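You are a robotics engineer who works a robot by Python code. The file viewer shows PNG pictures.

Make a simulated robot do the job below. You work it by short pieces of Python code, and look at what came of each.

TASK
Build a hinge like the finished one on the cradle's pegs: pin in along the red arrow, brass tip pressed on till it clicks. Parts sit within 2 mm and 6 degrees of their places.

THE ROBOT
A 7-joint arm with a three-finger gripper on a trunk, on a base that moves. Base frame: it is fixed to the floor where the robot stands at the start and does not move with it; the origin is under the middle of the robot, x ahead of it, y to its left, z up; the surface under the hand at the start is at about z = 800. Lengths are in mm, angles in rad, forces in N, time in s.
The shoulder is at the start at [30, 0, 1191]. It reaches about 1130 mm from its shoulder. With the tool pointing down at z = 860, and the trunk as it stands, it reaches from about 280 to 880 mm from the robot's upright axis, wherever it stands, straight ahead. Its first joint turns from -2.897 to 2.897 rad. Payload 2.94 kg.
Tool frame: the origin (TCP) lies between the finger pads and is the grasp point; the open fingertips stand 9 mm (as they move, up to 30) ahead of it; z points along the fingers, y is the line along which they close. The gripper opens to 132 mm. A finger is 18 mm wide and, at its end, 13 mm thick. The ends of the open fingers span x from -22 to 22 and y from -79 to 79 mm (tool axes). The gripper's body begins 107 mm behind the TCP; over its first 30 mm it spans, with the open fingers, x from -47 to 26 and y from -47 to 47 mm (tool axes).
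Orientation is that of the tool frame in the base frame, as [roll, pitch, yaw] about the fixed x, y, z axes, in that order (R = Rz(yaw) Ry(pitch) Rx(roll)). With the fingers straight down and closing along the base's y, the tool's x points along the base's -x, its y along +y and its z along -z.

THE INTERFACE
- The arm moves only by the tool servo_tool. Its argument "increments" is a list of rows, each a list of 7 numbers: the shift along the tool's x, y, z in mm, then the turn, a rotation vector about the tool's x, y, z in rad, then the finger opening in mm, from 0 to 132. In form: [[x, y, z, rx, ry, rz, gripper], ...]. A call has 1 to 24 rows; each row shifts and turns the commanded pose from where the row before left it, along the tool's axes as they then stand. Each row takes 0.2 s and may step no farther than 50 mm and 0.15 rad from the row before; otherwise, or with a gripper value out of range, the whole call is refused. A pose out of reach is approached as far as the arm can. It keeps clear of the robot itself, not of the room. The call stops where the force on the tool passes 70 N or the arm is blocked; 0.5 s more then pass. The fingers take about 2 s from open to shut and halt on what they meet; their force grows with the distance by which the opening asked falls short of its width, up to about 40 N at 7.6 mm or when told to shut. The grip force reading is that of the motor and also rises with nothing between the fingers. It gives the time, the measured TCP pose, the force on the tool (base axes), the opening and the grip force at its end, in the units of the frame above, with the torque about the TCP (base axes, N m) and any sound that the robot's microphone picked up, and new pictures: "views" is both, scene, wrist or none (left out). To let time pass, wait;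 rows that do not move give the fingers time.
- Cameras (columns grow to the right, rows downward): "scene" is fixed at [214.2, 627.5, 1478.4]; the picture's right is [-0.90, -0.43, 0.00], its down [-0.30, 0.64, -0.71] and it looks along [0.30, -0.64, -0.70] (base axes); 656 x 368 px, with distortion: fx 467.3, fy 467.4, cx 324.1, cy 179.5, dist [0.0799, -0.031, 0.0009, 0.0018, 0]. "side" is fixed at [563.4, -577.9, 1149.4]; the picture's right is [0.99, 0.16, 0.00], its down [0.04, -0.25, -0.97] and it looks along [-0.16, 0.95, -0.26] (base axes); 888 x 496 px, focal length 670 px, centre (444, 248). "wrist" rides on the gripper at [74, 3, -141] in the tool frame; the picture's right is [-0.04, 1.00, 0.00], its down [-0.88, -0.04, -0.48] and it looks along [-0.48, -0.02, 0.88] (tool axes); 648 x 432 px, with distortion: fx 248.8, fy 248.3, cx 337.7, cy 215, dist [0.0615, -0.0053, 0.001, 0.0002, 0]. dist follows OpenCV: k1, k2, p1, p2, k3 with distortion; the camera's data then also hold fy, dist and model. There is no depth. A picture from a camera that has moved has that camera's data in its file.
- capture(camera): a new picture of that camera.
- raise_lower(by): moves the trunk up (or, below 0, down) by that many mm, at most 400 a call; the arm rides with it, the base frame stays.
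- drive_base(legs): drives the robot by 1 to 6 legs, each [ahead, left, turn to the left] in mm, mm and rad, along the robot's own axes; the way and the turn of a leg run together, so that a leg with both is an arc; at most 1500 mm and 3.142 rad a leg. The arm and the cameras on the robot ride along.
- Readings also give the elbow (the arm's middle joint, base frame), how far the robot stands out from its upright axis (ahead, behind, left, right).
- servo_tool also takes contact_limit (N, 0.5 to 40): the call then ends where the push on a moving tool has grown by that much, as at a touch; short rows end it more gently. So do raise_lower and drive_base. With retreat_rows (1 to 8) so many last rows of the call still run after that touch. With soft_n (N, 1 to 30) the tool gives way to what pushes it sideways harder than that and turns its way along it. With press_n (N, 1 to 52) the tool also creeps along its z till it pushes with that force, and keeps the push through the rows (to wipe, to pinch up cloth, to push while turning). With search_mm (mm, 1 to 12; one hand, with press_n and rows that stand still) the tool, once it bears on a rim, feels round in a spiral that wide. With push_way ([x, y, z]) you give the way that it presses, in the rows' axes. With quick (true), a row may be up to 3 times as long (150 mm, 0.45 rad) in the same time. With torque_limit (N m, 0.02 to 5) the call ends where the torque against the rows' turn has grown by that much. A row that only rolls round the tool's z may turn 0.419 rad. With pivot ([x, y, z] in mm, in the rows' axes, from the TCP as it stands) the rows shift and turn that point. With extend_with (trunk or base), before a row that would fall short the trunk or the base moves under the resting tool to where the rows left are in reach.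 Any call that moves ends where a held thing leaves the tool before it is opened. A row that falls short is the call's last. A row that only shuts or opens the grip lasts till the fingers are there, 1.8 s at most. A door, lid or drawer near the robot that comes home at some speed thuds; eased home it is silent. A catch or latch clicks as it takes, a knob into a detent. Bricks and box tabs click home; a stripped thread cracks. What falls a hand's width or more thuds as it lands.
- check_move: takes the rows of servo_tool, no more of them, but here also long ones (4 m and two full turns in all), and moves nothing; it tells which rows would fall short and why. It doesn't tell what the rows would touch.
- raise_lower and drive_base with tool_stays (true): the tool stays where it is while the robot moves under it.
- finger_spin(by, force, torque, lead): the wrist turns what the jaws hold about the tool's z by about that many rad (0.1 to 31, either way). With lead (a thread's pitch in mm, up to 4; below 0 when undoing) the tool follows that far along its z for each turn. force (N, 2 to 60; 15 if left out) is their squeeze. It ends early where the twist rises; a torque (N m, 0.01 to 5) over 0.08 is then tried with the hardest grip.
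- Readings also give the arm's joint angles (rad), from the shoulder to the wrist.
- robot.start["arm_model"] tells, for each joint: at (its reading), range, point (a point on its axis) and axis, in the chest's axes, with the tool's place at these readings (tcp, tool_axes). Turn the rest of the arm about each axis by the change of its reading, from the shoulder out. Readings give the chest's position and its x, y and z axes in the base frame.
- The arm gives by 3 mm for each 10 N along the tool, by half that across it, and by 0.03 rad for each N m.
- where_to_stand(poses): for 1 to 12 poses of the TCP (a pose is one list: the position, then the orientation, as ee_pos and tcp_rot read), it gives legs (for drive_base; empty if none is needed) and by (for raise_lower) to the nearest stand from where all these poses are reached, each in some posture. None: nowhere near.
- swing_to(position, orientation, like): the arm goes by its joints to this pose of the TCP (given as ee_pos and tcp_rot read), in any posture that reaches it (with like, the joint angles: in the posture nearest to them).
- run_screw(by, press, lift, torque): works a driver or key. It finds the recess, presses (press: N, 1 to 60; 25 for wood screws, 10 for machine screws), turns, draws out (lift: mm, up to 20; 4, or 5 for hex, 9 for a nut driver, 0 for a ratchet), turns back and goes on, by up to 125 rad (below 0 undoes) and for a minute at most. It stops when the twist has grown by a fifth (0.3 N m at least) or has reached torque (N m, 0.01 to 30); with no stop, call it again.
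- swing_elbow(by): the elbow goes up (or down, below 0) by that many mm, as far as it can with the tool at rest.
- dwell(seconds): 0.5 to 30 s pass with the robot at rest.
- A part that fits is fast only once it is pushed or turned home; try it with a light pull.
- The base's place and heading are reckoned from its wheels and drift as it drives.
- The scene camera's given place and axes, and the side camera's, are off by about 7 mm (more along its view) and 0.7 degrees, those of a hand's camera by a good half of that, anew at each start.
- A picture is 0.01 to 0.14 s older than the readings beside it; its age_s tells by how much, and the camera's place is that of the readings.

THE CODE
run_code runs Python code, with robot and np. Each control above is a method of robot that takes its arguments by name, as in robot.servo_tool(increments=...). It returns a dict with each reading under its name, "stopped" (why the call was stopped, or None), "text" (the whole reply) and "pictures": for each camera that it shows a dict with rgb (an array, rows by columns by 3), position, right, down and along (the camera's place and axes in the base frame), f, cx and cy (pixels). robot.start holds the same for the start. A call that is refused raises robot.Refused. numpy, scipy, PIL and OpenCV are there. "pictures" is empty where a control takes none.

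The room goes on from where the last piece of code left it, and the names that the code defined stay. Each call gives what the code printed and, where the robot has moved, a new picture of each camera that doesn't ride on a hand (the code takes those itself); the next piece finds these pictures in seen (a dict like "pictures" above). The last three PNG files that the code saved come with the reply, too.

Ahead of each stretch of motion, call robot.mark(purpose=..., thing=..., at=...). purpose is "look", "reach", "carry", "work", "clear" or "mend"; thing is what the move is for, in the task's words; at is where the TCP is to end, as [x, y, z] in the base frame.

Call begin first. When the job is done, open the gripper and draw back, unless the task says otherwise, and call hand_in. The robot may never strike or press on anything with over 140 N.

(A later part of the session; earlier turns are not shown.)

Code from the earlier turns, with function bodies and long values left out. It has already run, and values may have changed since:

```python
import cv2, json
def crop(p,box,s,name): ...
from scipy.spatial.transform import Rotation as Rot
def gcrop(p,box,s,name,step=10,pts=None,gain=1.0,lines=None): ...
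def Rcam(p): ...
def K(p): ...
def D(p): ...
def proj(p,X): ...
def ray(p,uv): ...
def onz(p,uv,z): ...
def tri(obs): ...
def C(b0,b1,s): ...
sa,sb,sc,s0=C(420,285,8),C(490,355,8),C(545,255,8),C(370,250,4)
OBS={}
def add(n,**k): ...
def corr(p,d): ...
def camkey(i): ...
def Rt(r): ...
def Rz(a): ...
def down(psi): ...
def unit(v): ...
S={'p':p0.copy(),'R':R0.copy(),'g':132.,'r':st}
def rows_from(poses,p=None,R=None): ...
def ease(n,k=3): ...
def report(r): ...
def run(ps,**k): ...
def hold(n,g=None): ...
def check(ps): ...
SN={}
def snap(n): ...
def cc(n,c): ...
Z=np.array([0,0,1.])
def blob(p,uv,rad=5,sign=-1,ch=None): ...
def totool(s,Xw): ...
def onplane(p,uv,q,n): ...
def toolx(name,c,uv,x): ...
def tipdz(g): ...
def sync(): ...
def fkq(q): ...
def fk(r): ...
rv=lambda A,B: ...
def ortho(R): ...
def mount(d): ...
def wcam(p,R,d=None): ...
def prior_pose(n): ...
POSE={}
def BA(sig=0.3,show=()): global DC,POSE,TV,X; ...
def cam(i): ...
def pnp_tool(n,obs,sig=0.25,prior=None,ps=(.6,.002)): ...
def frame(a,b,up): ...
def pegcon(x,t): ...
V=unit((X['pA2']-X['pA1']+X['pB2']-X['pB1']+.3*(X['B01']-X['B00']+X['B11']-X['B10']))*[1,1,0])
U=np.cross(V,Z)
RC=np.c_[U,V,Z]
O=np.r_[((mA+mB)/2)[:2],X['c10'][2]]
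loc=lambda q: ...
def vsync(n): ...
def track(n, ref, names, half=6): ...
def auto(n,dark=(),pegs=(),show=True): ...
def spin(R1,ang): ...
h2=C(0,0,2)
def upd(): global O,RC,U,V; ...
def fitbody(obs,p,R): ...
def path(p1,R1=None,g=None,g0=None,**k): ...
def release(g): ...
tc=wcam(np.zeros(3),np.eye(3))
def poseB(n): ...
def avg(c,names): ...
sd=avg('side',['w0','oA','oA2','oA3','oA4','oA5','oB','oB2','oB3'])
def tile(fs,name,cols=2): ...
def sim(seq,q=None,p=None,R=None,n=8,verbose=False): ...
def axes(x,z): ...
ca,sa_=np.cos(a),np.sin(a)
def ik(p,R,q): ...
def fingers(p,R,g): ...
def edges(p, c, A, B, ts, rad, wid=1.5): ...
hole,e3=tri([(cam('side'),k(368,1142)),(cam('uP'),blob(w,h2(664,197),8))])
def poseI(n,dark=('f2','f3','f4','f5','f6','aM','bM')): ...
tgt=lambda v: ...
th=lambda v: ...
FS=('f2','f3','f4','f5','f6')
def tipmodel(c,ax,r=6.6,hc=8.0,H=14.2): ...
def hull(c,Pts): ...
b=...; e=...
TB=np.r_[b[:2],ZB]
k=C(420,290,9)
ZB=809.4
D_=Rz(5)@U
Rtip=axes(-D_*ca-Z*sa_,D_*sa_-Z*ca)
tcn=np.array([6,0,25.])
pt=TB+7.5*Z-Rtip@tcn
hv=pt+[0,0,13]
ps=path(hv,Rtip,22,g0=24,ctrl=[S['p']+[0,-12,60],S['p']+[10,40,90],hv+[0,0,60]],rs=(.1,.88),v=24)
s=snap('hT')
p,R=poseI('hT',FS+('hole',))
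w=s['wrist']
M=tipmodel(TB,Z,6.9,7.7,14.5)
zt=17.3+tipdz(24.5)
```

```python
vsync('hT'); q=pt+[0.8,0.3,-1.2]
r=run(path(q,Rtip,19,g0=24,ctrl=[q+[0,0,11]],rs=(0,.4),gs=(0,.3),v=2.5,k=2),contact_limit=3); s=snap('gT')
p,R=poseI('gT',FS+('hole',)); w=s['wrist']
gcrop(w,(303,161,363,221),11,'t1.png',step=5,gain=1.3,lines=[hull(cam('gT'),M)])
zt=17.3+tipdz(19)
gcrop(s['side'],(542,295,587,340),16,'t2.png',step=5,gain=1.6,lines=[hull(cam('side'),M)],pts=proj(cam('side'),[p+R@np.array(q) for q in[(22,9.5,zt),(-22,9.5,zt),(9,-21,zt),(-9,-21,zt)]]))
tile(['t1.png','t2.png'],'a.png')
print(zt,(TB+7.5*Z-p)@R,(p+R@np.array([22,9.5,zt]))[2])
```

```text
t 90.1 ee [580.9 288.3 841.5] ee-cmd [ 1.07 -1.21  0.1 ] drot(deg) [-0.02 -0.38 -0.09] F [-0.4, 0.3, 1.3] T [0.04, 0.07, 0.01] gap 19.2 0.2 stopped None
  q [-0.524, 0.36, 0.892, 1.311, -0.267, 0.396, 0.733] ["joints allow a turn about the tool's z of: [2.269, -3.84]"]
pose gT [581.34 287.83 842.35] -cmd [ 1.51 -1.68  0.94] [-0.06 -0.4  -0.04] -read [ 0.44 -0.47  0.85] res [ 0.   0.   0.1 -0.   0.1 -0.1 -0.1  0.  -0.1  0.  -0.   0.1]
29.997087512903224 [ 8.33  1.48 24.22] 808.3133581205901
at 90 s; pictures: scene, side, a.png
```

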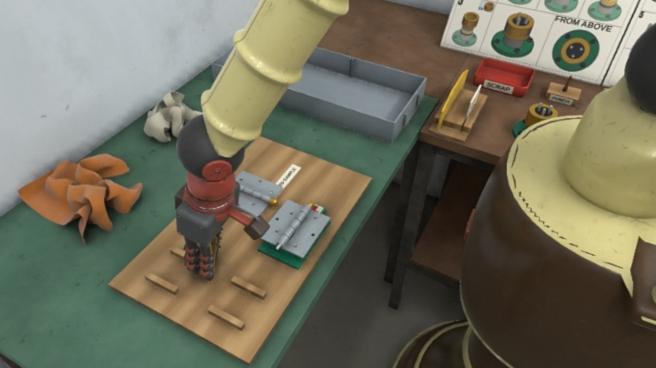

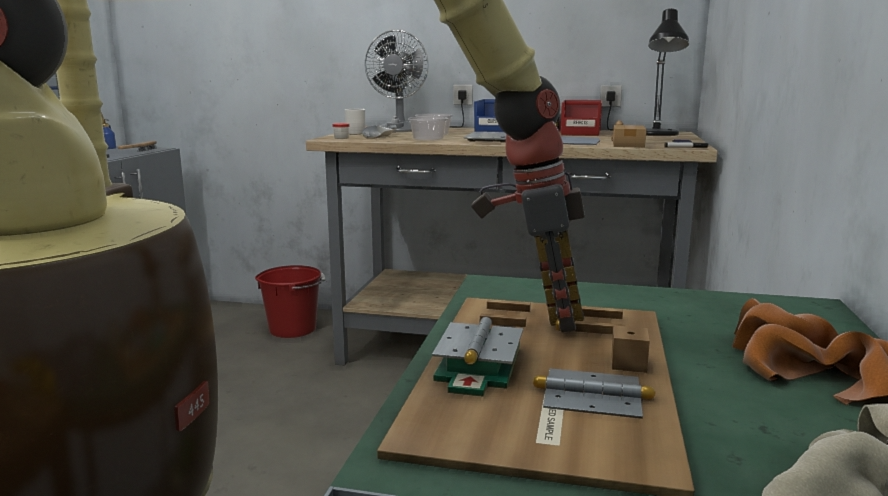

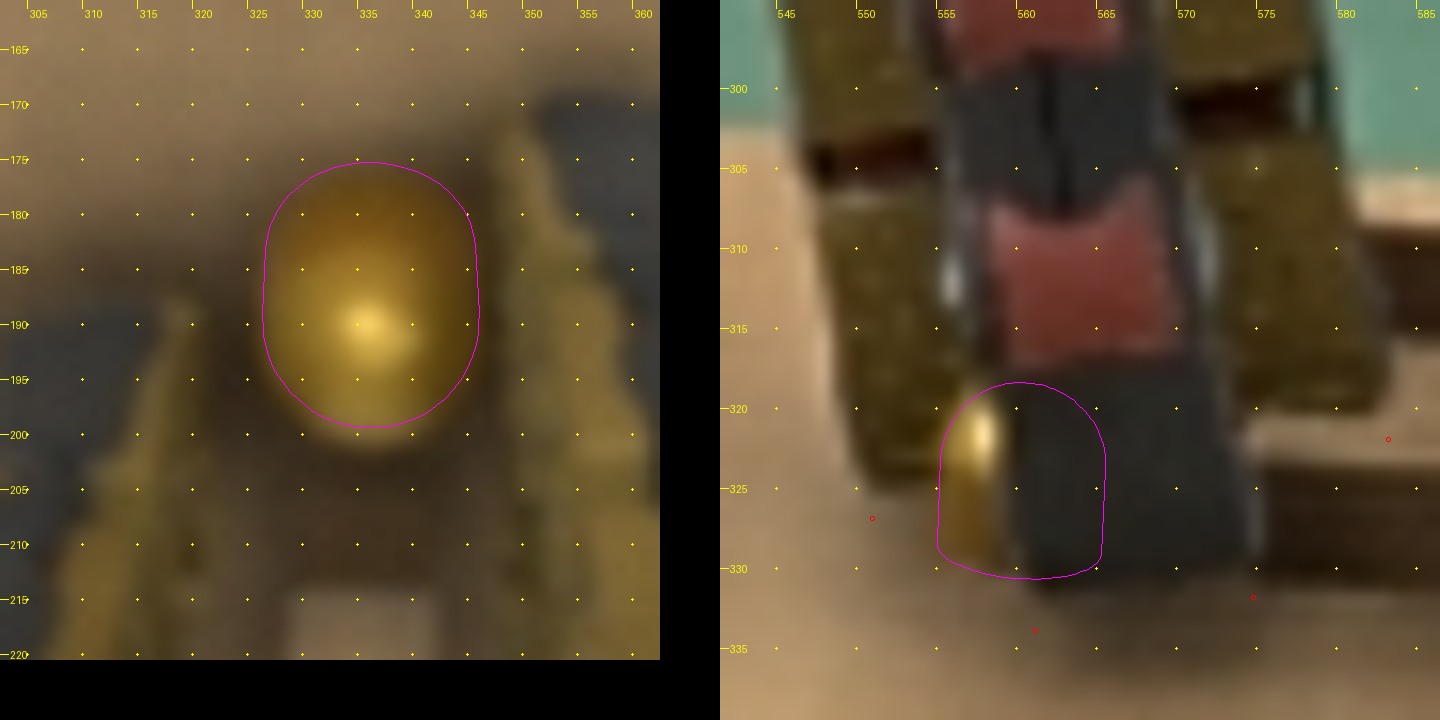

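```python
vsync('gT'); q=S['p']+[-1.1,0.9,-0.8]
r=run([(q,S['R'],19),(q,S['R'],19),(q,S['R'],3)]); s=snap('cT')
p,R=poseI('cT',FS+('hole',)); w=s['wrist']
gcrop(w,(303,161,363,221),11,'t1.png',step=5,gain=1.3,lines=[hull(cam('cT'),M)])
zt=17.3+tipdz(14)
gcrop(s['side'],(542,295,587,340),16,'t2.png',step=5,gain=1.6,lines=[hull(cam('side'),M)],pts=proj(cam('side'),[p+R@np.array(q) for q in[(22,7,zt),(-22,7,zt),(9,-19,zt),(-9,-19,zt)]]))
tile(['t1.png','t2.png'],'a.png')
print(zt,(TB+7.5*Z-p)@R,(p+R@np.array([22,7,zt]))[2])
```

```text
t 91.4 ee [580.5 288.2 841.8] ee-cmd [ 0.26 -0.53  0.25] drot(deg) [ 0.1   0.37 -0.21] F [0.5, 1.8, 4.0] T [0.1, 0.05, -0.04] gap 13.8 32.9 stopped None
  q [-0.524, 0.363, 0.888, 1.311, -0.255, 0.401, 0.724] ['mean force: [1.15, 0.83, 3.56]', "joints allow a turn about the tool's z of: [2.269, -3.84]"]
pose cT [579.89 288.92 841.86] -cmd [-0.35  0.19  0.32] [ 0.07  0.37 -0.03] -read [-0.61  0.72  0.06] res [-0.  -0.   0.1  0.   0.1  0.  -0.2 -0.   0.   0.1  0.  -0. ]
29.52750208949463 [ 6.69  0.31 24.1 ] 808.4008872998728
at 91 s; pictures: scene, side, a.png
```

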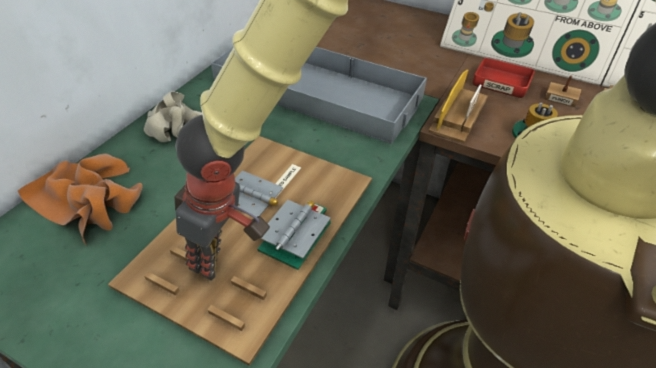

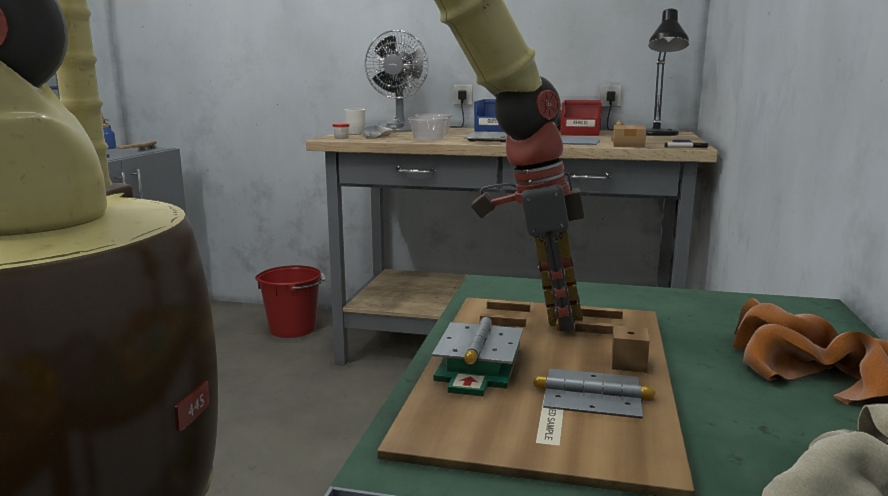

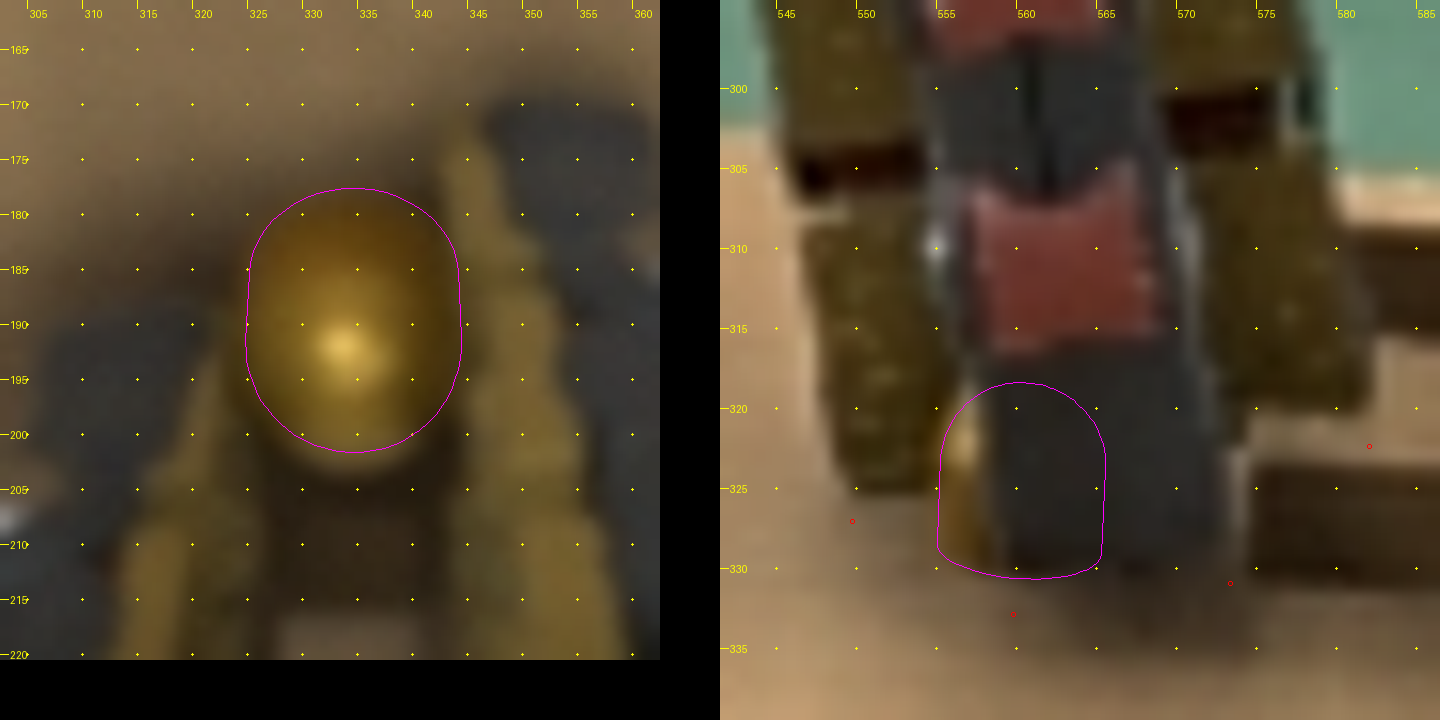

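```python
Tt=(TB+[0.85,-0.3,0.2]-p)@R; at=-Z@R; print('mouth in tool',Tt,'axis',at,np.degrees(np.arctan2(at[0],at[2])))
poseI('i10',FS)
for k in('aM','bM'):
    g=O+RC@np.array([-36.8 if k=='aM' else 37.1,3.5,3.9])
    ob=[(cam(n),blob(SN[n]['wrist'],proj(cam(n),g)[0],rd)) for n,rd in([('i10',7)]+([('hT',11),('gT',12)] if k=='bM' else []))]+[(cam(c),blob(SN['hT'][c],proj(cam(c),g)[0],4)) for c in('side','scene')]
    X[k],e=tri(ob); print(k,loc(X[k]),e)
k=C(115,0,16)
print('spigot end on U=0',loc(onplane(cam('hT'),k(812,408),O,U)),'on z',loc(onz(cam('hT'),k(812,408),O[2]+7.2)))
gcrop(SN['gT']['wrist'],(80,0,165,55),11,'t1.png',step=5,gain=1.2); gcrop(SN['hT']['scene'],(266,232,294,258),23,'t2.png',step=5)
tile(['t1.png','t2.png'],'a.png')
def Rtilt(th):
    th=np.radians(th); y=-V*np.cos(th)-Z*np.sin(th); z=-V*np.sin(th)+Z*np.cos(th)
    return np.c_[np.cross(y,z),y,z]@frame(Tt-at,Tt,np.array([1,0,0.])).T
vsync('cT')
for th,v in((15,75),(0,75),(0,55)):
    Rq=Rtilt(th); q=O+RC@np.array([0,v,7.3])-Rq@Tt
    ps=path(q,Rq,3,ctrl=[S['p']+[0,0,60],q+[0,10,50]]); print(th,v,len(ps)); check(ps); sim([('x',q,Rq)])
```

```text
mouth in tool [ 7.39 -0.01 31.42] axis [ 0.21 -0.    0.98] 12.030943597604422
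pose i10 [478.45  97.37 863.75] -cmd [0.75 1.02 0.53] [ 0.2   0.   -0.21] -read [-0.05  1.47 -0.45] res [-0.1  0.1 -0.  -0.1 -0.  -0.1  0.   0.   0.1  0.1]
aM [-36.95   4.18   3.33] [-0.11  0.07  0.15 -0.05 -0.07  0.06]
bM [37.29  3.75  3.46] [-0.14 -0.03  0.53  0.28 -0.5  -0.33  0.38  0.13 -0.26 -0.08]
spigot end on U=0 [ 0.   63.95  8.95] on z [ 0.17 63.04  7.2 ]
15 75 16
every row is in reach
x [-0.82  0.88  0.85  0.71 -0.6   1.68 -0.43] turn 108 min|q6| 0.62
0 75 17
every row is in reach
x [-0.85  1.11  0.83  0.45 -0.71  1.95 -0.47] turn 117 min|q6| 0.68
0 55 17
every row is in reach
x [-0.83  1.06  0.83  0.55 -0.71  1.9  -0.44] turn 117 min|q6| 0.67
at 91 s; pictures: scene, side, a.png
```

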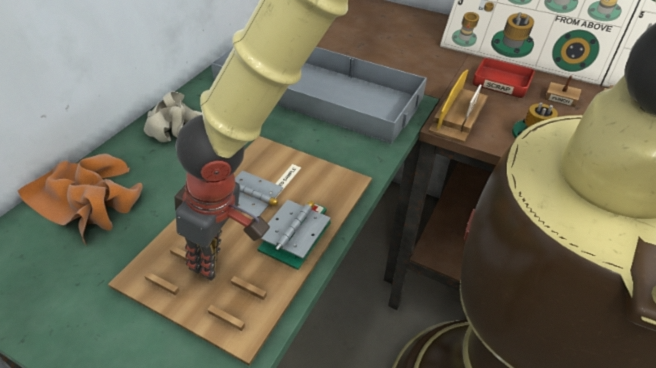

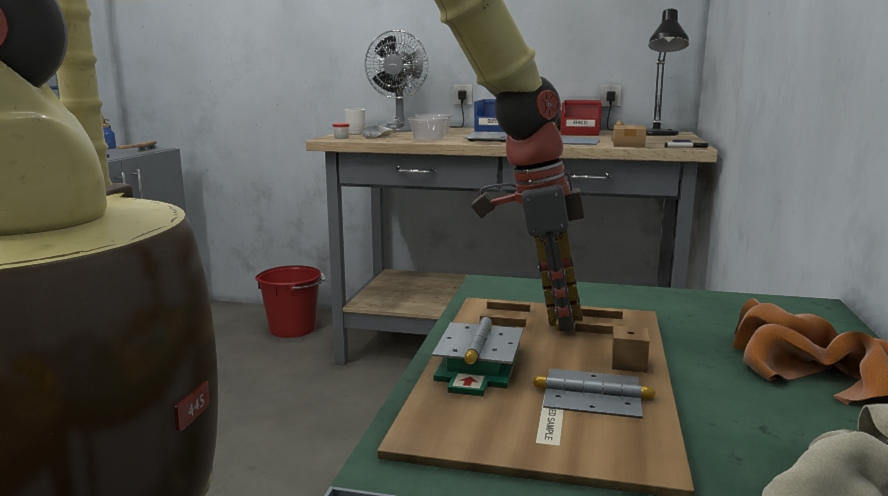

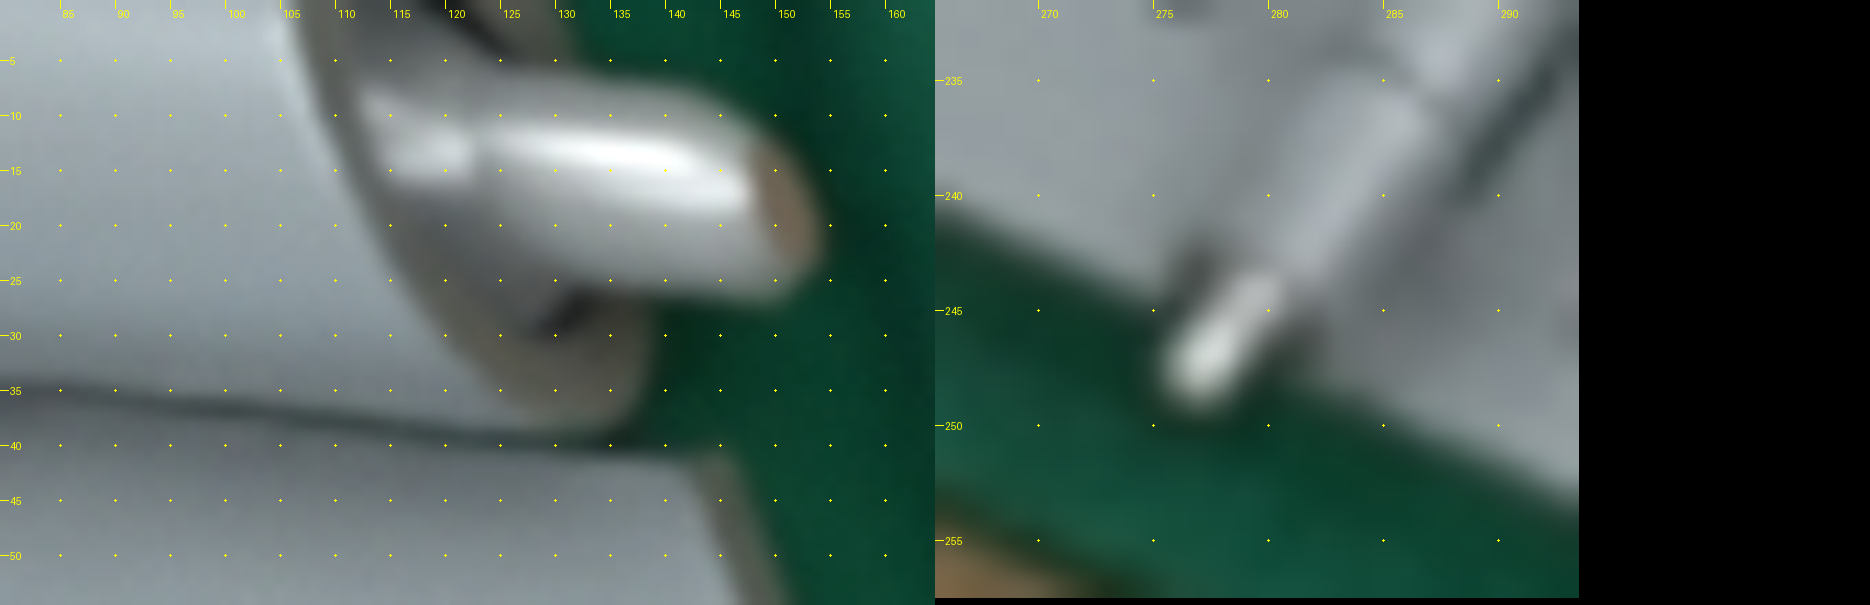

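```python
SP=O+RC@np.array([0.15,63.1,7.2])
def body(p,R):
    pts=[(x,y,z) for x in(-26,26) for y in(-47,47) for z in(-107,-165)]+[(-47,y,z) for y in(-20,20) for z in(-110,-155)]+[(45*np.cos(a_),45*np.sin(a_),-268) for a_ in np.linspace(0,6.28,12)]+[(95,y,z) for y in(-15,20) for z in(-125,-165)]
    return p+np.array(pts)@R.T
Rq=Rtilt(14); q=SP+14*V+3*Z-Rq@Tt
ps=path(q,Rq,3,ctrl=[S['p']+[0,0,50],S['p']+[-15,0,55],q+[10,22,28]],rs=(.1,.96),v=14,w=.13)
for p,R,g in ps:
    F=fingers(p,R,14); print(loc(p+R@Tt),loc(F[F[:,2].argmin()]),body(p,R)[:,2].min().round())
robot.mark(purpose='carry',thing='brass tip',at=(SP-8*V-Rtilt(0)@Tt).tolist())
r=run(ps); s=snap('t0'); w=s['wrist']
gcrop(w,(0,0,648,432),2,'a.png',step=50,pts=proj(cam('t0'),np.array(list(X.values()))))
gcrop(w,(295,135,375,215),12,'b.png',step=5,gain=1.2,lines=[hull(tc,tipmodel(Tt,-at,6.9,7.7,14.5))])
gcrop(s['side'],(462,285,517,335),18,'c.png',step=5,gain=1.6)
```

```text
[ 90.24 134.02 -22.89] [ 74.92 139.73 -23.7 ] 944.0
[ 90.1  134.01 -17.77] [ 74.78 139.72 -18.58] 949.0
[ 89.1  133.52 -10.11] [ 71.64 158.87 -11.04] 956.0
[ 85.88 131.08  -2.31] [ 66.37 154.86  -3.77] 964.0
[ 81.67 128.46   5.44] [ 60.22 150.48   3.7 ] 971.0
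[ 75.91 125.62  12.52] [ 93.8  161.22   9.22] 975.0
[ 68.52 122.56  17.95] [ 83.19 159.13  11.16] 974.0
[ 60.34 119.3   21.43] [ 71.52 156.33  11.3 ] 970.0
[ 52.16 115.92  23.45] [ 59.62 152.89  10.2 ] 965.0
[ 44.31 112.45  24.54] [ 47.89 148.86   8.42] 958.0
[ 36.9  108.91  24.99] [ 36.49 144.26   6.31] 950.0
[ 29.98 105.33  24.96] [ 25.55 139.12   4.07] 939.0
[ 23.58 101.7   24.52] [ 15.14 133.48   1.78] 928.0
[17.75 98.01 23.67] [  5.37 127.34  -0.51] 916.0
[12.55 94.22 22.38] [ -3.63 120.71  -2.82] 904.0
[ 8.09 90.28 20.58] [-11.7  113.58  -5.18] 891.0
[ 4.56 86.12 18.23] [-18.59 105.91  -7.67] 879.0
[ 2.29 81.64 15.25] [-23.93  97.68 -10.32] 866.0
[ 0.86 78.63 12.12] [ -6.15  93.58 -13.28] 860.0
[ 0.15 77.1  10.2 ] [ -6.86  92.05 -15.2 ] 858.0
t 95.8 ee [487.1 268.4 850.8] ee-cmd [-0.65 -0.43 -1.6 ] drot(deg) [-0.15 -0.08  0.25] F [0.6, -0.1, 0.4] T [-0.04, -0.02, 0.0] gap 13.8 40.3 stopped None
  q [-0.826, 0.988, 0.525, 1.005, -0.613, 1.614, -0.375] ["joints allow a turn about the tool's z of: [3.491, -2.618]"]
at 96 s; pictures: scene, side, a.png, b.png, c.png
```

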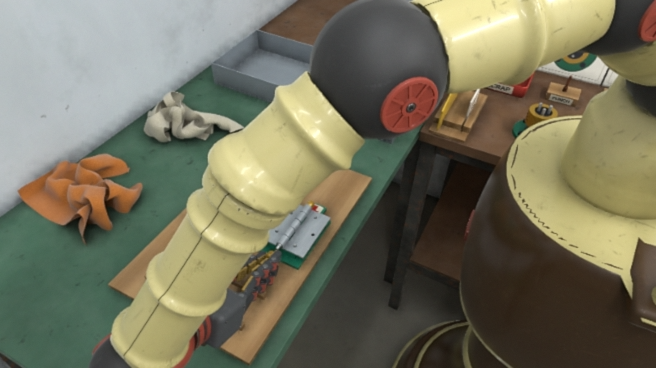

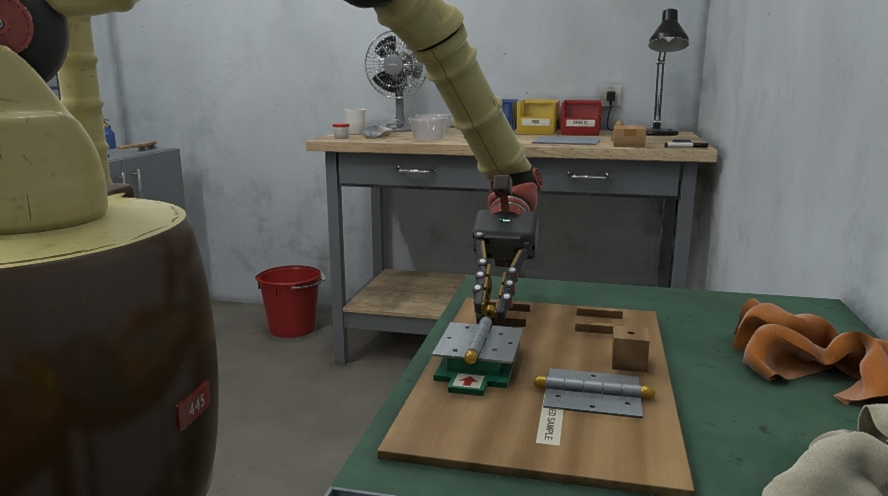

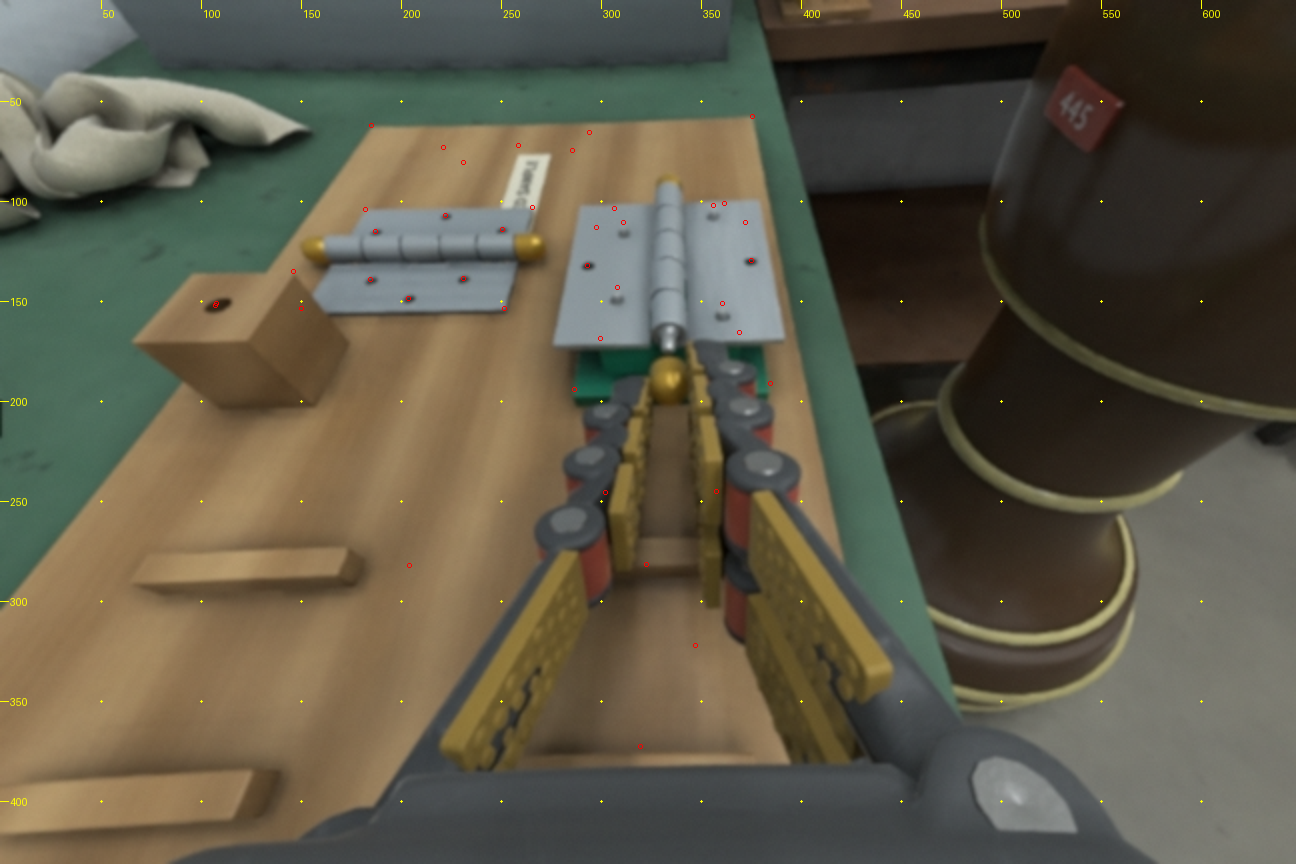

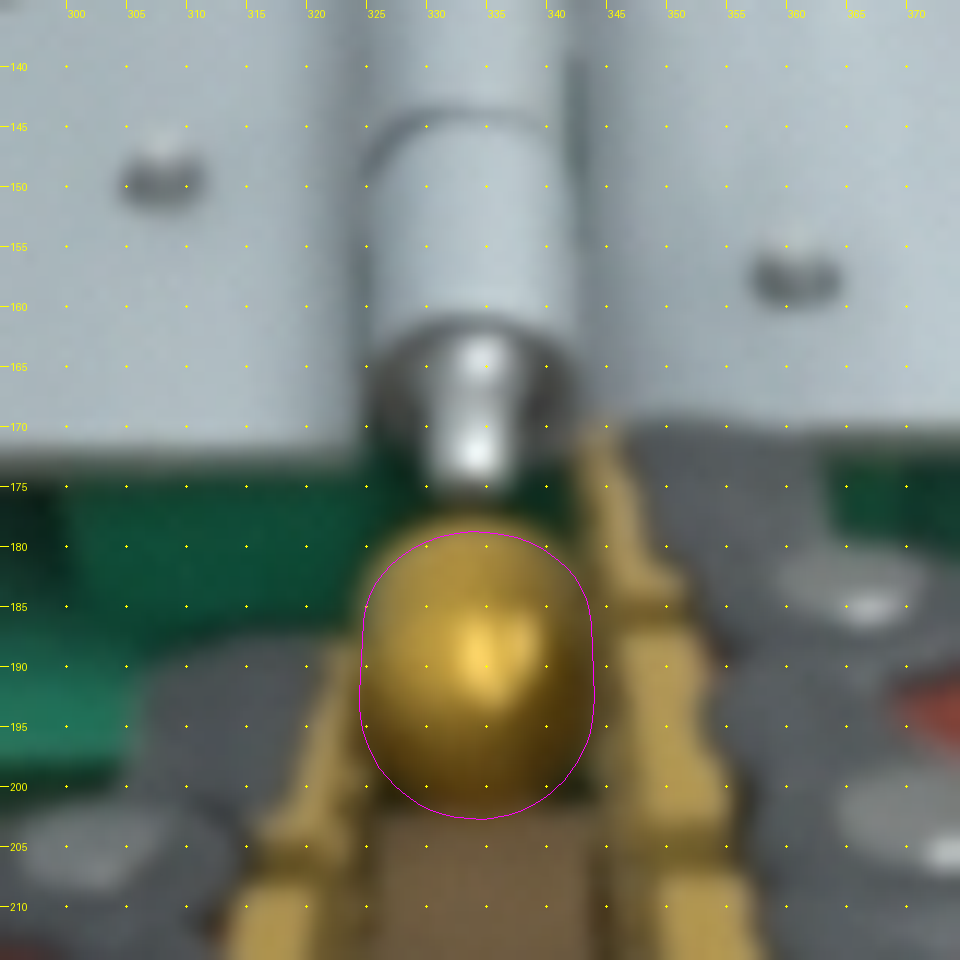

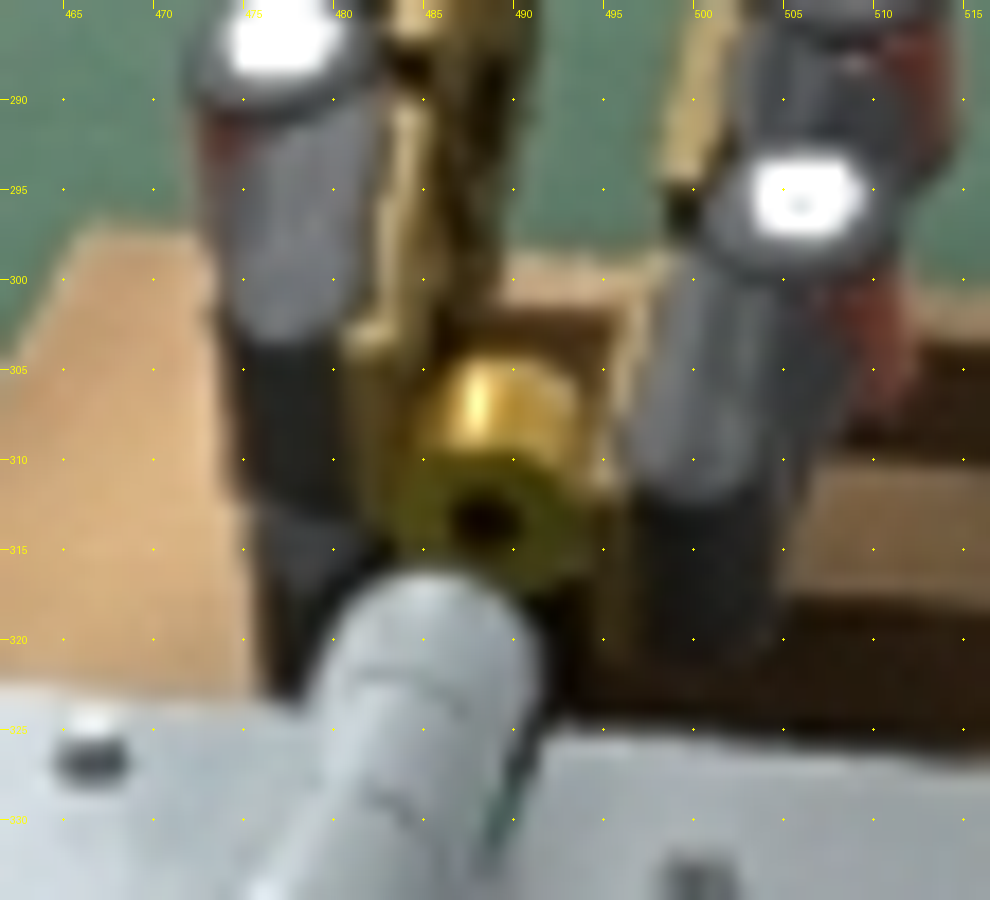

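```python
def poseT(n):
    w=SN[n]['wrist']; POSE.pop(n,None)
    ob=[(k,blob(w,proj(cam(n),X[k])[0],rd)) for k,rd in[('f2',4.5),('f3',4.5),('f4',5),('f5',5),('f6',5),('aM',6),('bM',6),('hole',10)]]
    pnp_tool(n,ob,sig=.2,ps=(.8,.003)); SN[n]['ob']=ob; return POSE[n]
p,R=poseT('t0'); k=C(462,285,18)
mo=blob(s['side'],k(487,519),2.8,ch=[1,1,0]); print(mo,k(487,519))
print('pred mouth',loc(p+R@Tt),proj(cam('side'),p+R@Tt),'spigot px',proj(cam('t0'),SP),'knuckle px',proj(cam('t0'),O+RC@[0.15,54.1,7.65]))
def ring(c,ax,r):
    e1=unit(np.cross(ax,[.3,.2,.9])); e2=np.cross(ax,e1); th=np.linspace(0,2*np.pi,49); return c+r*(np.outer(np.cos(th),e1)+np.outer(np.sin(th),e2))
def overlay(n,name='a.png',sp=None):
    s=SN[n]; p,R=POSE[n]; m=p+R@Tt; ax=R@at; sp=SP if sp is None else sp; KC=O+RC@[SPU,54.1,7.65]
    L=lambda c:[hull(c,tipmodel(m,-ax,7,7.6,14.5)),proj(c,ring(m,ax,7)),proj(c,ring(m,ax,2.6)),proj(c,ring(KC,V,7.3)),proj(c,ring(sp,V,1.5))]
    gcrop(s['wrist'],(314,155,354,208),18,'t1.png',step=5,gain=1.3,lines=L(cam(n))); gcrop(s['side'],(474,298,502,330),30,'t2.png',step=5,gain=1.9,lines=L(cam('side')))
    tile(['t1.png','t2.png'],name)
SPU=.15; overlay('t0')
g=s['wrist']['rgb'].astype(float)
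print(np.c_[np.arange(170,207),g[170:207,332:336].mean(1)].round(0).T)
g=SN['cT']['wrist']['rgb'].astype(float); print(g[170:207,332:336].mean(1).round(0).T)
print(s['side']['rgb'][308:319,482:496,:2].astype(int).sum(2))
```

```text
pose t0 [487.26 268.82 851.82] -cmd [-0.49 -0.   -0.57] [-0.06 -0.12  0.26] -read [0.16 0.42 1.02] res [ 0.  -0.1 -0.   0.1 -0.1  0.2  0.1 -0.1  0.1 -0.1  0.  -0.1 -0.   0.1 -0.1 -0.1]
(np.float64(488.25453390588115), np.float64(314.1272655099072)) (488.55555555555554, 313.3333333333333)
pred mouth [-0.18 77.06  9.66] [[488.77 313.82]] spigot px [[333.99 175.5 ]] knuckle px [[333.96 166.85]]
[[170. 171. 172. 173. 174. 175. 176. 177. 178. 179. 180. 181. 182. 183. 184. 185. 186. 187. 188. 189. 190. 191. 192. 193. 194. 195. 196. 197. 198. 199. 200.
  201. 202. 203. 204. 205. 206.]
 [150. 163. 173. 163. 123.  79.  55.  55.  89. 126. 141. 142. 142. 142. 144. 151. 166. 180. 189. 192. 190. 179. 161. 139. 118. 104.  96.  88.  82.  78.  73.
   72.  76.  83.  87.  90.  90.]
 [157. 170. 180. 169. 128.  83.  58.  54.  80. 107. 117. 116. 117. 116. 118. 124. 136. 150. 158. 160. 158. 148. 132. 112.  93.  81.  73.  66.  61.  56.  52.
   50.  56.  65.  71.  74.  74.]
 [158. 171. 180. 168. 124.  76.  45.  31.  43.  57.  58.  53.  52.  50.  49.  51.  58.  66.  72.  73.  72.  66.  56.  45.  34.  28.  24.  20.  17.  15.  13.
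   16.  26.  38.  47.  52.  52.]]
[[ 92.  88.  85.  79.  75.  71.  67.  66.  66.  66.  68.  72.  75.  79.  84.  92. 100. 105. 109. 116. 130. 151. 161. 150. 134. 123. 110.  99.  94.  92.  90.
   85.  75.  58.  40.  30.  31.]
 [ 76.  72.  69.  65.  61.  58.  55.  52.  49.  47.  47.  50.  52.  55.  59.  66.  74.  80.  84.  89. 103. 123. 133. 122. 109.  99.  88.  78.  74.  73.  72.
   68.  61.  46.  30.  23.  23.]
 [ 53.  51.  48.  46.  43.  41.  38.  34.  27.  20.  14.  13.  12.  14.  16.  20.  25.  28.  30.  33.  42.  56.  64.  55.  46.  41.  34.  27.  26.  28.  30.
   32.  32.  27.  17.  12.  14.]]
[[ 91  87  80 109 146 234 311 225 194 198 191 167 126 140]
 [ 88  80  78 117 148 208 227 191 181 198 194 164 139 161]
 [ 85  83  86 101  99 111 111 102 100 130 170 147 140 177]
 [ 84  80  90  96  90  87  86  83  81  77  96 129 151 191]
 [ 83  78  92  95  92  66  48  51  75  76  75 101 118 122]
 [ 79  82  93  91  82  33  14  20  40  78  75  73  78  62]
 [ 58  65  91  92  90  38  19  19  33  70  75  72  67  54]
 [ 41  30  79  82  84  60  43  46  63  78  77  77  74  58]
 [ 26  54  98 122 114  98  76  68  74  78  78  83  75  56]
 [100 167 225 255 234 198 137  94  72  71  58  36  41  58]
 [200 229 244 254 235 201 187 175  92  26  18  16  33  56]]
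at 96 s; pictures: a.png
```

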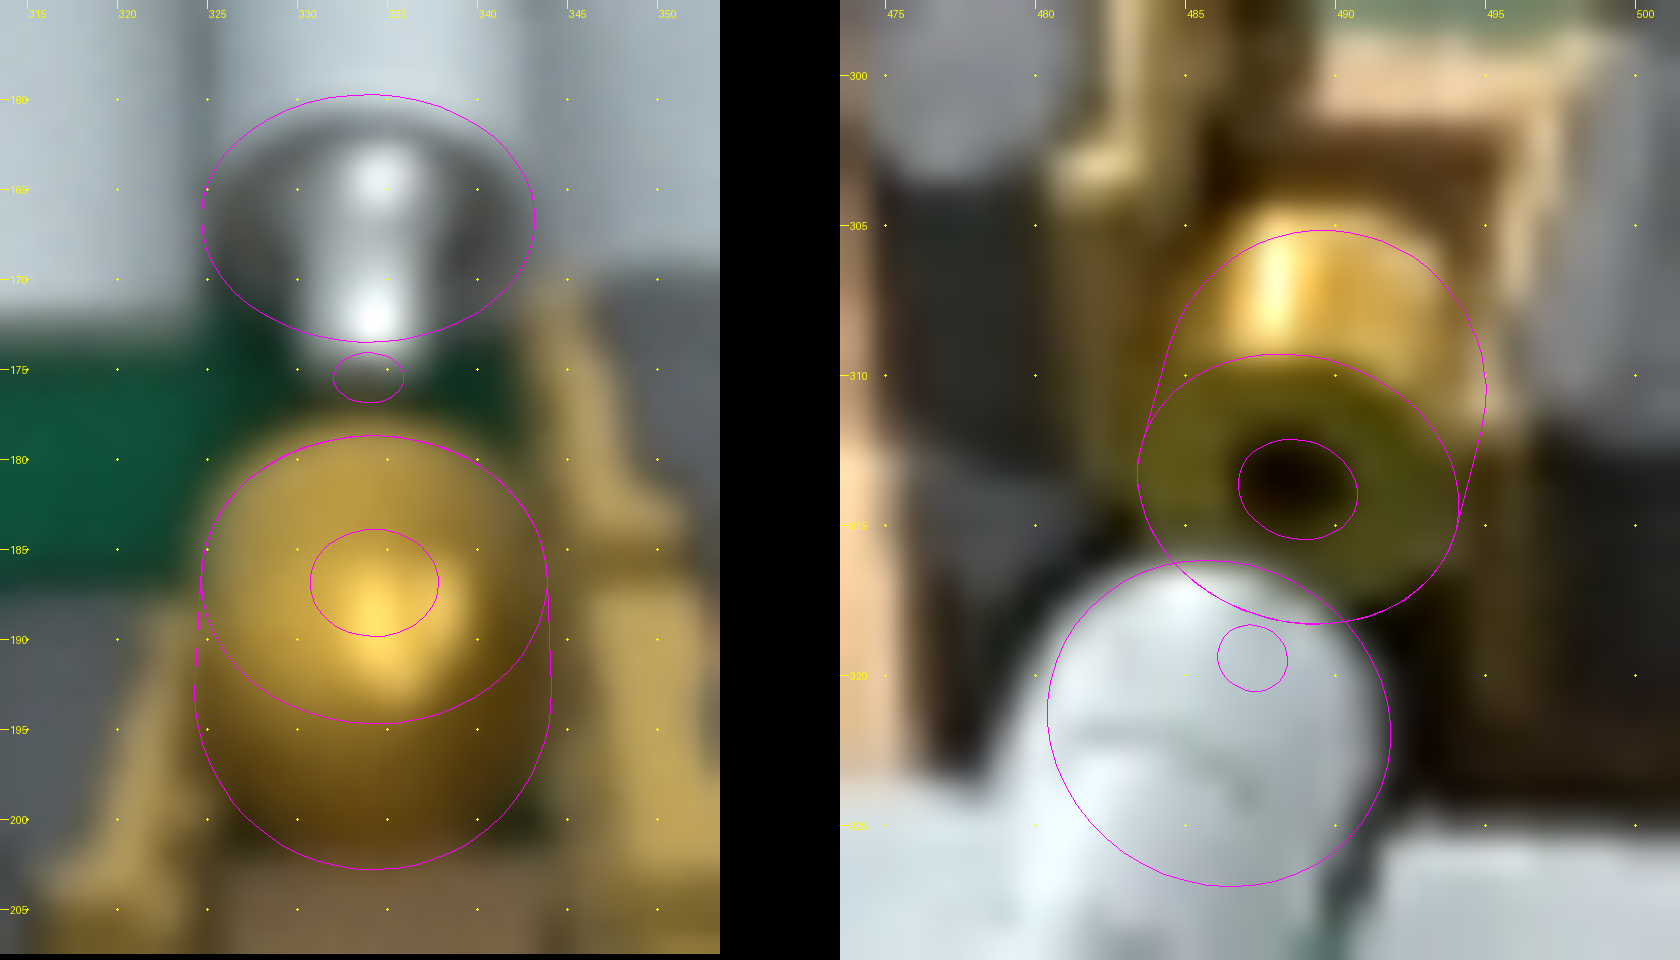

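```python
Tt=Tt+[.27,-.3,-.13]; SPU=.4; SP=O+RC@np.array([.4,63.5,7.0])
def rel(n):
    p,R=POSE[n]; d=(p+R@Tt-SP)@RC; ax=(R@at)@RC
    print(n,'mouth rel spigot end (U,V,z)',d,'tilt down',np.degrees(np.arcsin(-ax[2])).round(2),'yaw',np.degrees(np.arcsin(ax[0])).round(2)); return d
def tipmove(wps,th=None,g=3,step=1.0,w=.03):
    # waypoints of the mouth relative to the spigot's end; turn about the mouth
    m0=S['p']+S['R']@Tt; pts=np.array([m0]+[SP+RC@np.array(q,float) for q in wps]); L=np.r_[0,np.cumsum(np.linalg.norm(np.diff(pts,axis=0),axis=1))]
    e=np.zeros(3) if th is None else Rot.from_matrix(S['R'].T@Rtilt(th)).as_rotvec()
    n=int(np.ceil(max(L[-1]/step,np.linalg.norm(e)/w)))+1; out=[]
    for u in ease(n,2):
        m=np.array([np.interp(u*L[-1],L,pts[:,j]) for j in range(3)]); R=S['R']@Rot.from_rotvec(e*u).as_matrix(); out.append((m-R@Tt,R,g))
    return out
rel('t0'); vsync('t0')
r=run(tipmove([(0,6,1.0),(0,3.2,0.8)],6,step=1.6)); s=snap('t1'); poseT('t1'); rel('t1'); overlay('t1')
```

```text
t0 mouth rel spigot end (U,V,z) [-0.28 13.56  2.96] tilt down 13.95 yaw 0.28
t 97.7 ee [487.6 257.2 844.3] ee-cmd [ 0.48 -1.89 -0.95] drot(deg) [ 0.12 -0.07  0.14] F [0.5, -0.3, -0.4] T [0.02, -0.02, 0.0] gap 13.8 40.0 stopped None
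  q [-0.827, 1.091, 0.497, 0.949, -0.656, 1.73, -0.368] ["joints allow a turn about the tool's z of: [3.491, -2.618]"]
pose t1 [487.26 257.94 844.43] -cmd [ 0.14 -1.15 -0.82] [ 0.11 -0.22  0.1 ] -read [-0.34  0.74  0.13] res [ 0.2 -0.2 -0.5  1.2  0.   0.3  0.1 -0.1  0.2 -0.2  0.   0.  -0.1  0.  -0.  -0.1]
t1 mouth rel spigot end (U,V,z) [ 0.28  2.06 -0.09] tilt down 6.13 yaw 0.12
at 98 s; pictures: scene, side, a.png
```

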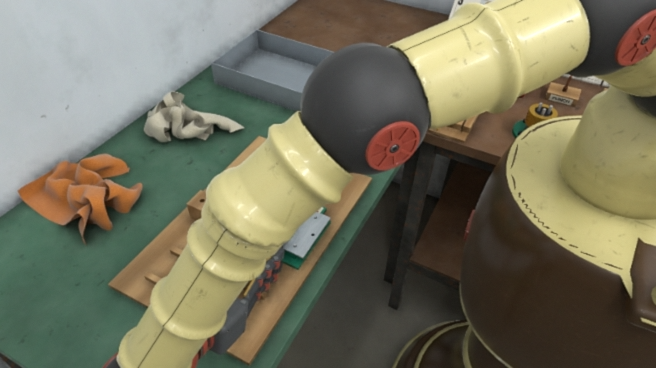

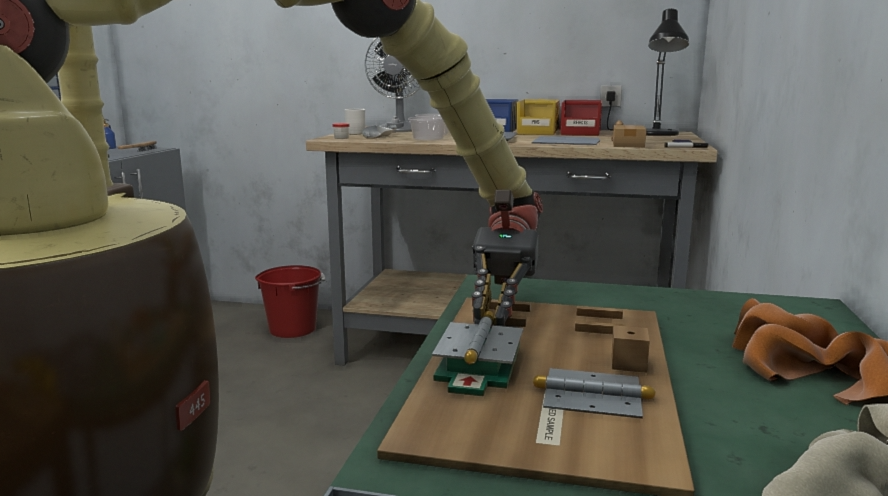

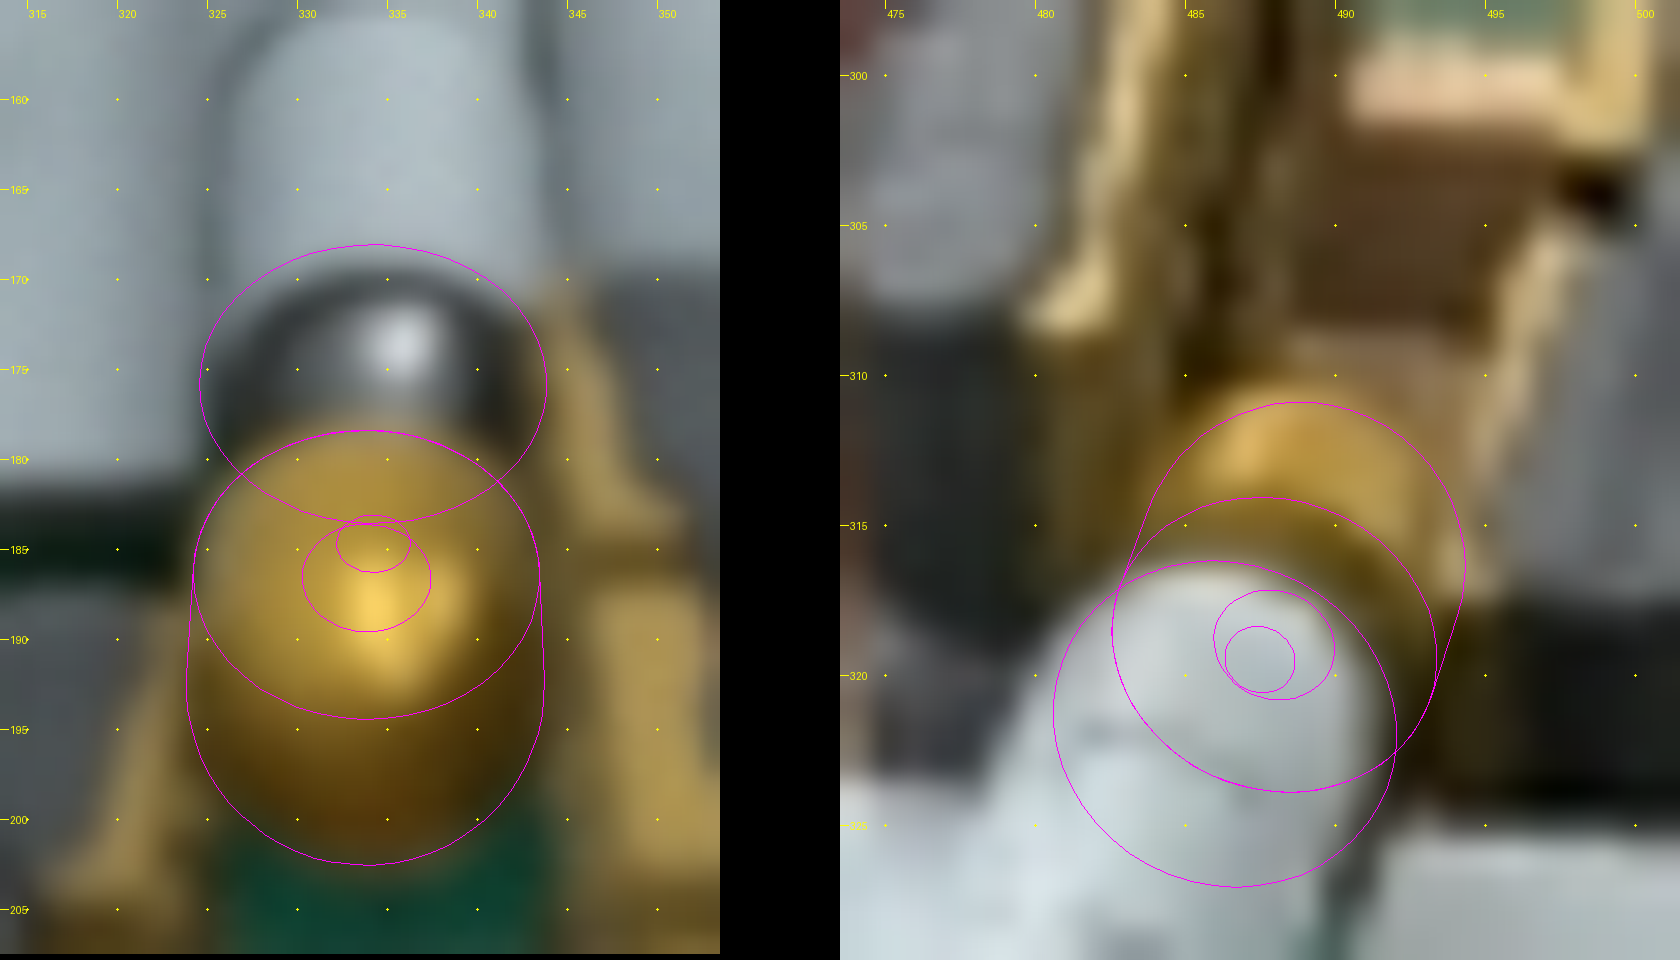

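```python
def poseT(n):
    w=SN[n]['wrist']; POSE.pop(n,None)
    ob=[(k,blob(w,proj(cam(n),X[k])[0],rd)) for k,rd in[('f2',4),('f4',5),('f5',5),('f6',5),('aM',6),('bM',6),('hole',10)]]
    pnp_tool(n,ob,sig=.15,ps=(.8,.003)); SN[n]['ob']=ob; return POSE[n]
def gold(p,uv,rad):
    a=p['rgb'].astype(float); yy,xx=np.mgrid[:a.shape[0],:a.shape[1]]; m=np.hypot(xx-uv[0],yy-uv[1])<rad
    e=np.clip((np.minimum(a[...,0],1.25*a[...,1])-a[...,2])/(a.sum(2)+20)-.1,0,.12)*m
    return np.array([(e*xx).sum(),(e*yy).sum()])/e.sum()
def headpos(ns):
    for n in ns: print(n,'head side',gold(SN[n]['side'],(470.5,356.5),11),'scene',gold(SN[n]['scene'],(310,203),6))
poseT('t1'); rel('t1'); vsync('t1')
robot.mark(purpose='work',thing='brass tip',at=(SP-8*V-Rtilt(0)@Tt).tolist())
r=run(tipmove([(0.1,0.6,0.15),(0.1,-0.6,0.15)],None,step=.7)); s=snap('t2'); poseT('t2'); rel('t2'); overlay('t2'); headpos(['hT','t0','t1','t2'])
```

```text
pose t1 [487.51 258.19 844.45] -cmd [ 0.39 -0.91 -0.8 ] [ 0.05 -0.18 -0.03] -read [-0.09  0.99  0.15] res [ 0.  -0.1 -0.   0.4  0.  -0.1  0.1 -0.  -0.  -0.  -0.   0.  -0.1 -0.1]
t1 mouth rel spigot end (U,V,z) [ 0.43  2.32 -0.03] tilt down 6.06 yaw -0.01
t 99.2 ee [486.4 255.4 844.3] ee-cmd [-0.6   0.11 -0.33] drot(deg) [0.07 0.11 0.17] F [-0.8, -0.7, 0.9] T [0.04, -0.02, 0.02] gap 13.8 39.7 stopped None
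  q [-0.826, 1.082, 0.501, 0.956, -0.658, 1.724, -0.367] ["joints allow a turn about the tool's z of: [3.491, -2.618]"]
pose t2 [486.98 256.25 844.94] -cmd [-0.02  0.96  0.3 ] [ 0.    0.09 -0.04] -read [0.58 0.85 0.64] res [ 0.1 -0.1  0.   0.2  0.  -0.1  0.1 -0.  -0.1 -0.   0.1 -0.  -0.1 -0. ]
t2 mouth rel spigot end (U,V,z) [-0.    0.35  0.45] tilt down 6.06 yaw -0.06
hT head side [470.35 356.72] scene [310.67 201.88]
t0 head side [470.28 356.71] scene [310.65 201.89]
t1 head side [470.27 356.71] scene [310.   203.05]
t2 head side [470.25 356.73] scene [309.96 203.06]
at 99 s; pictures: scene, side, a.png
```

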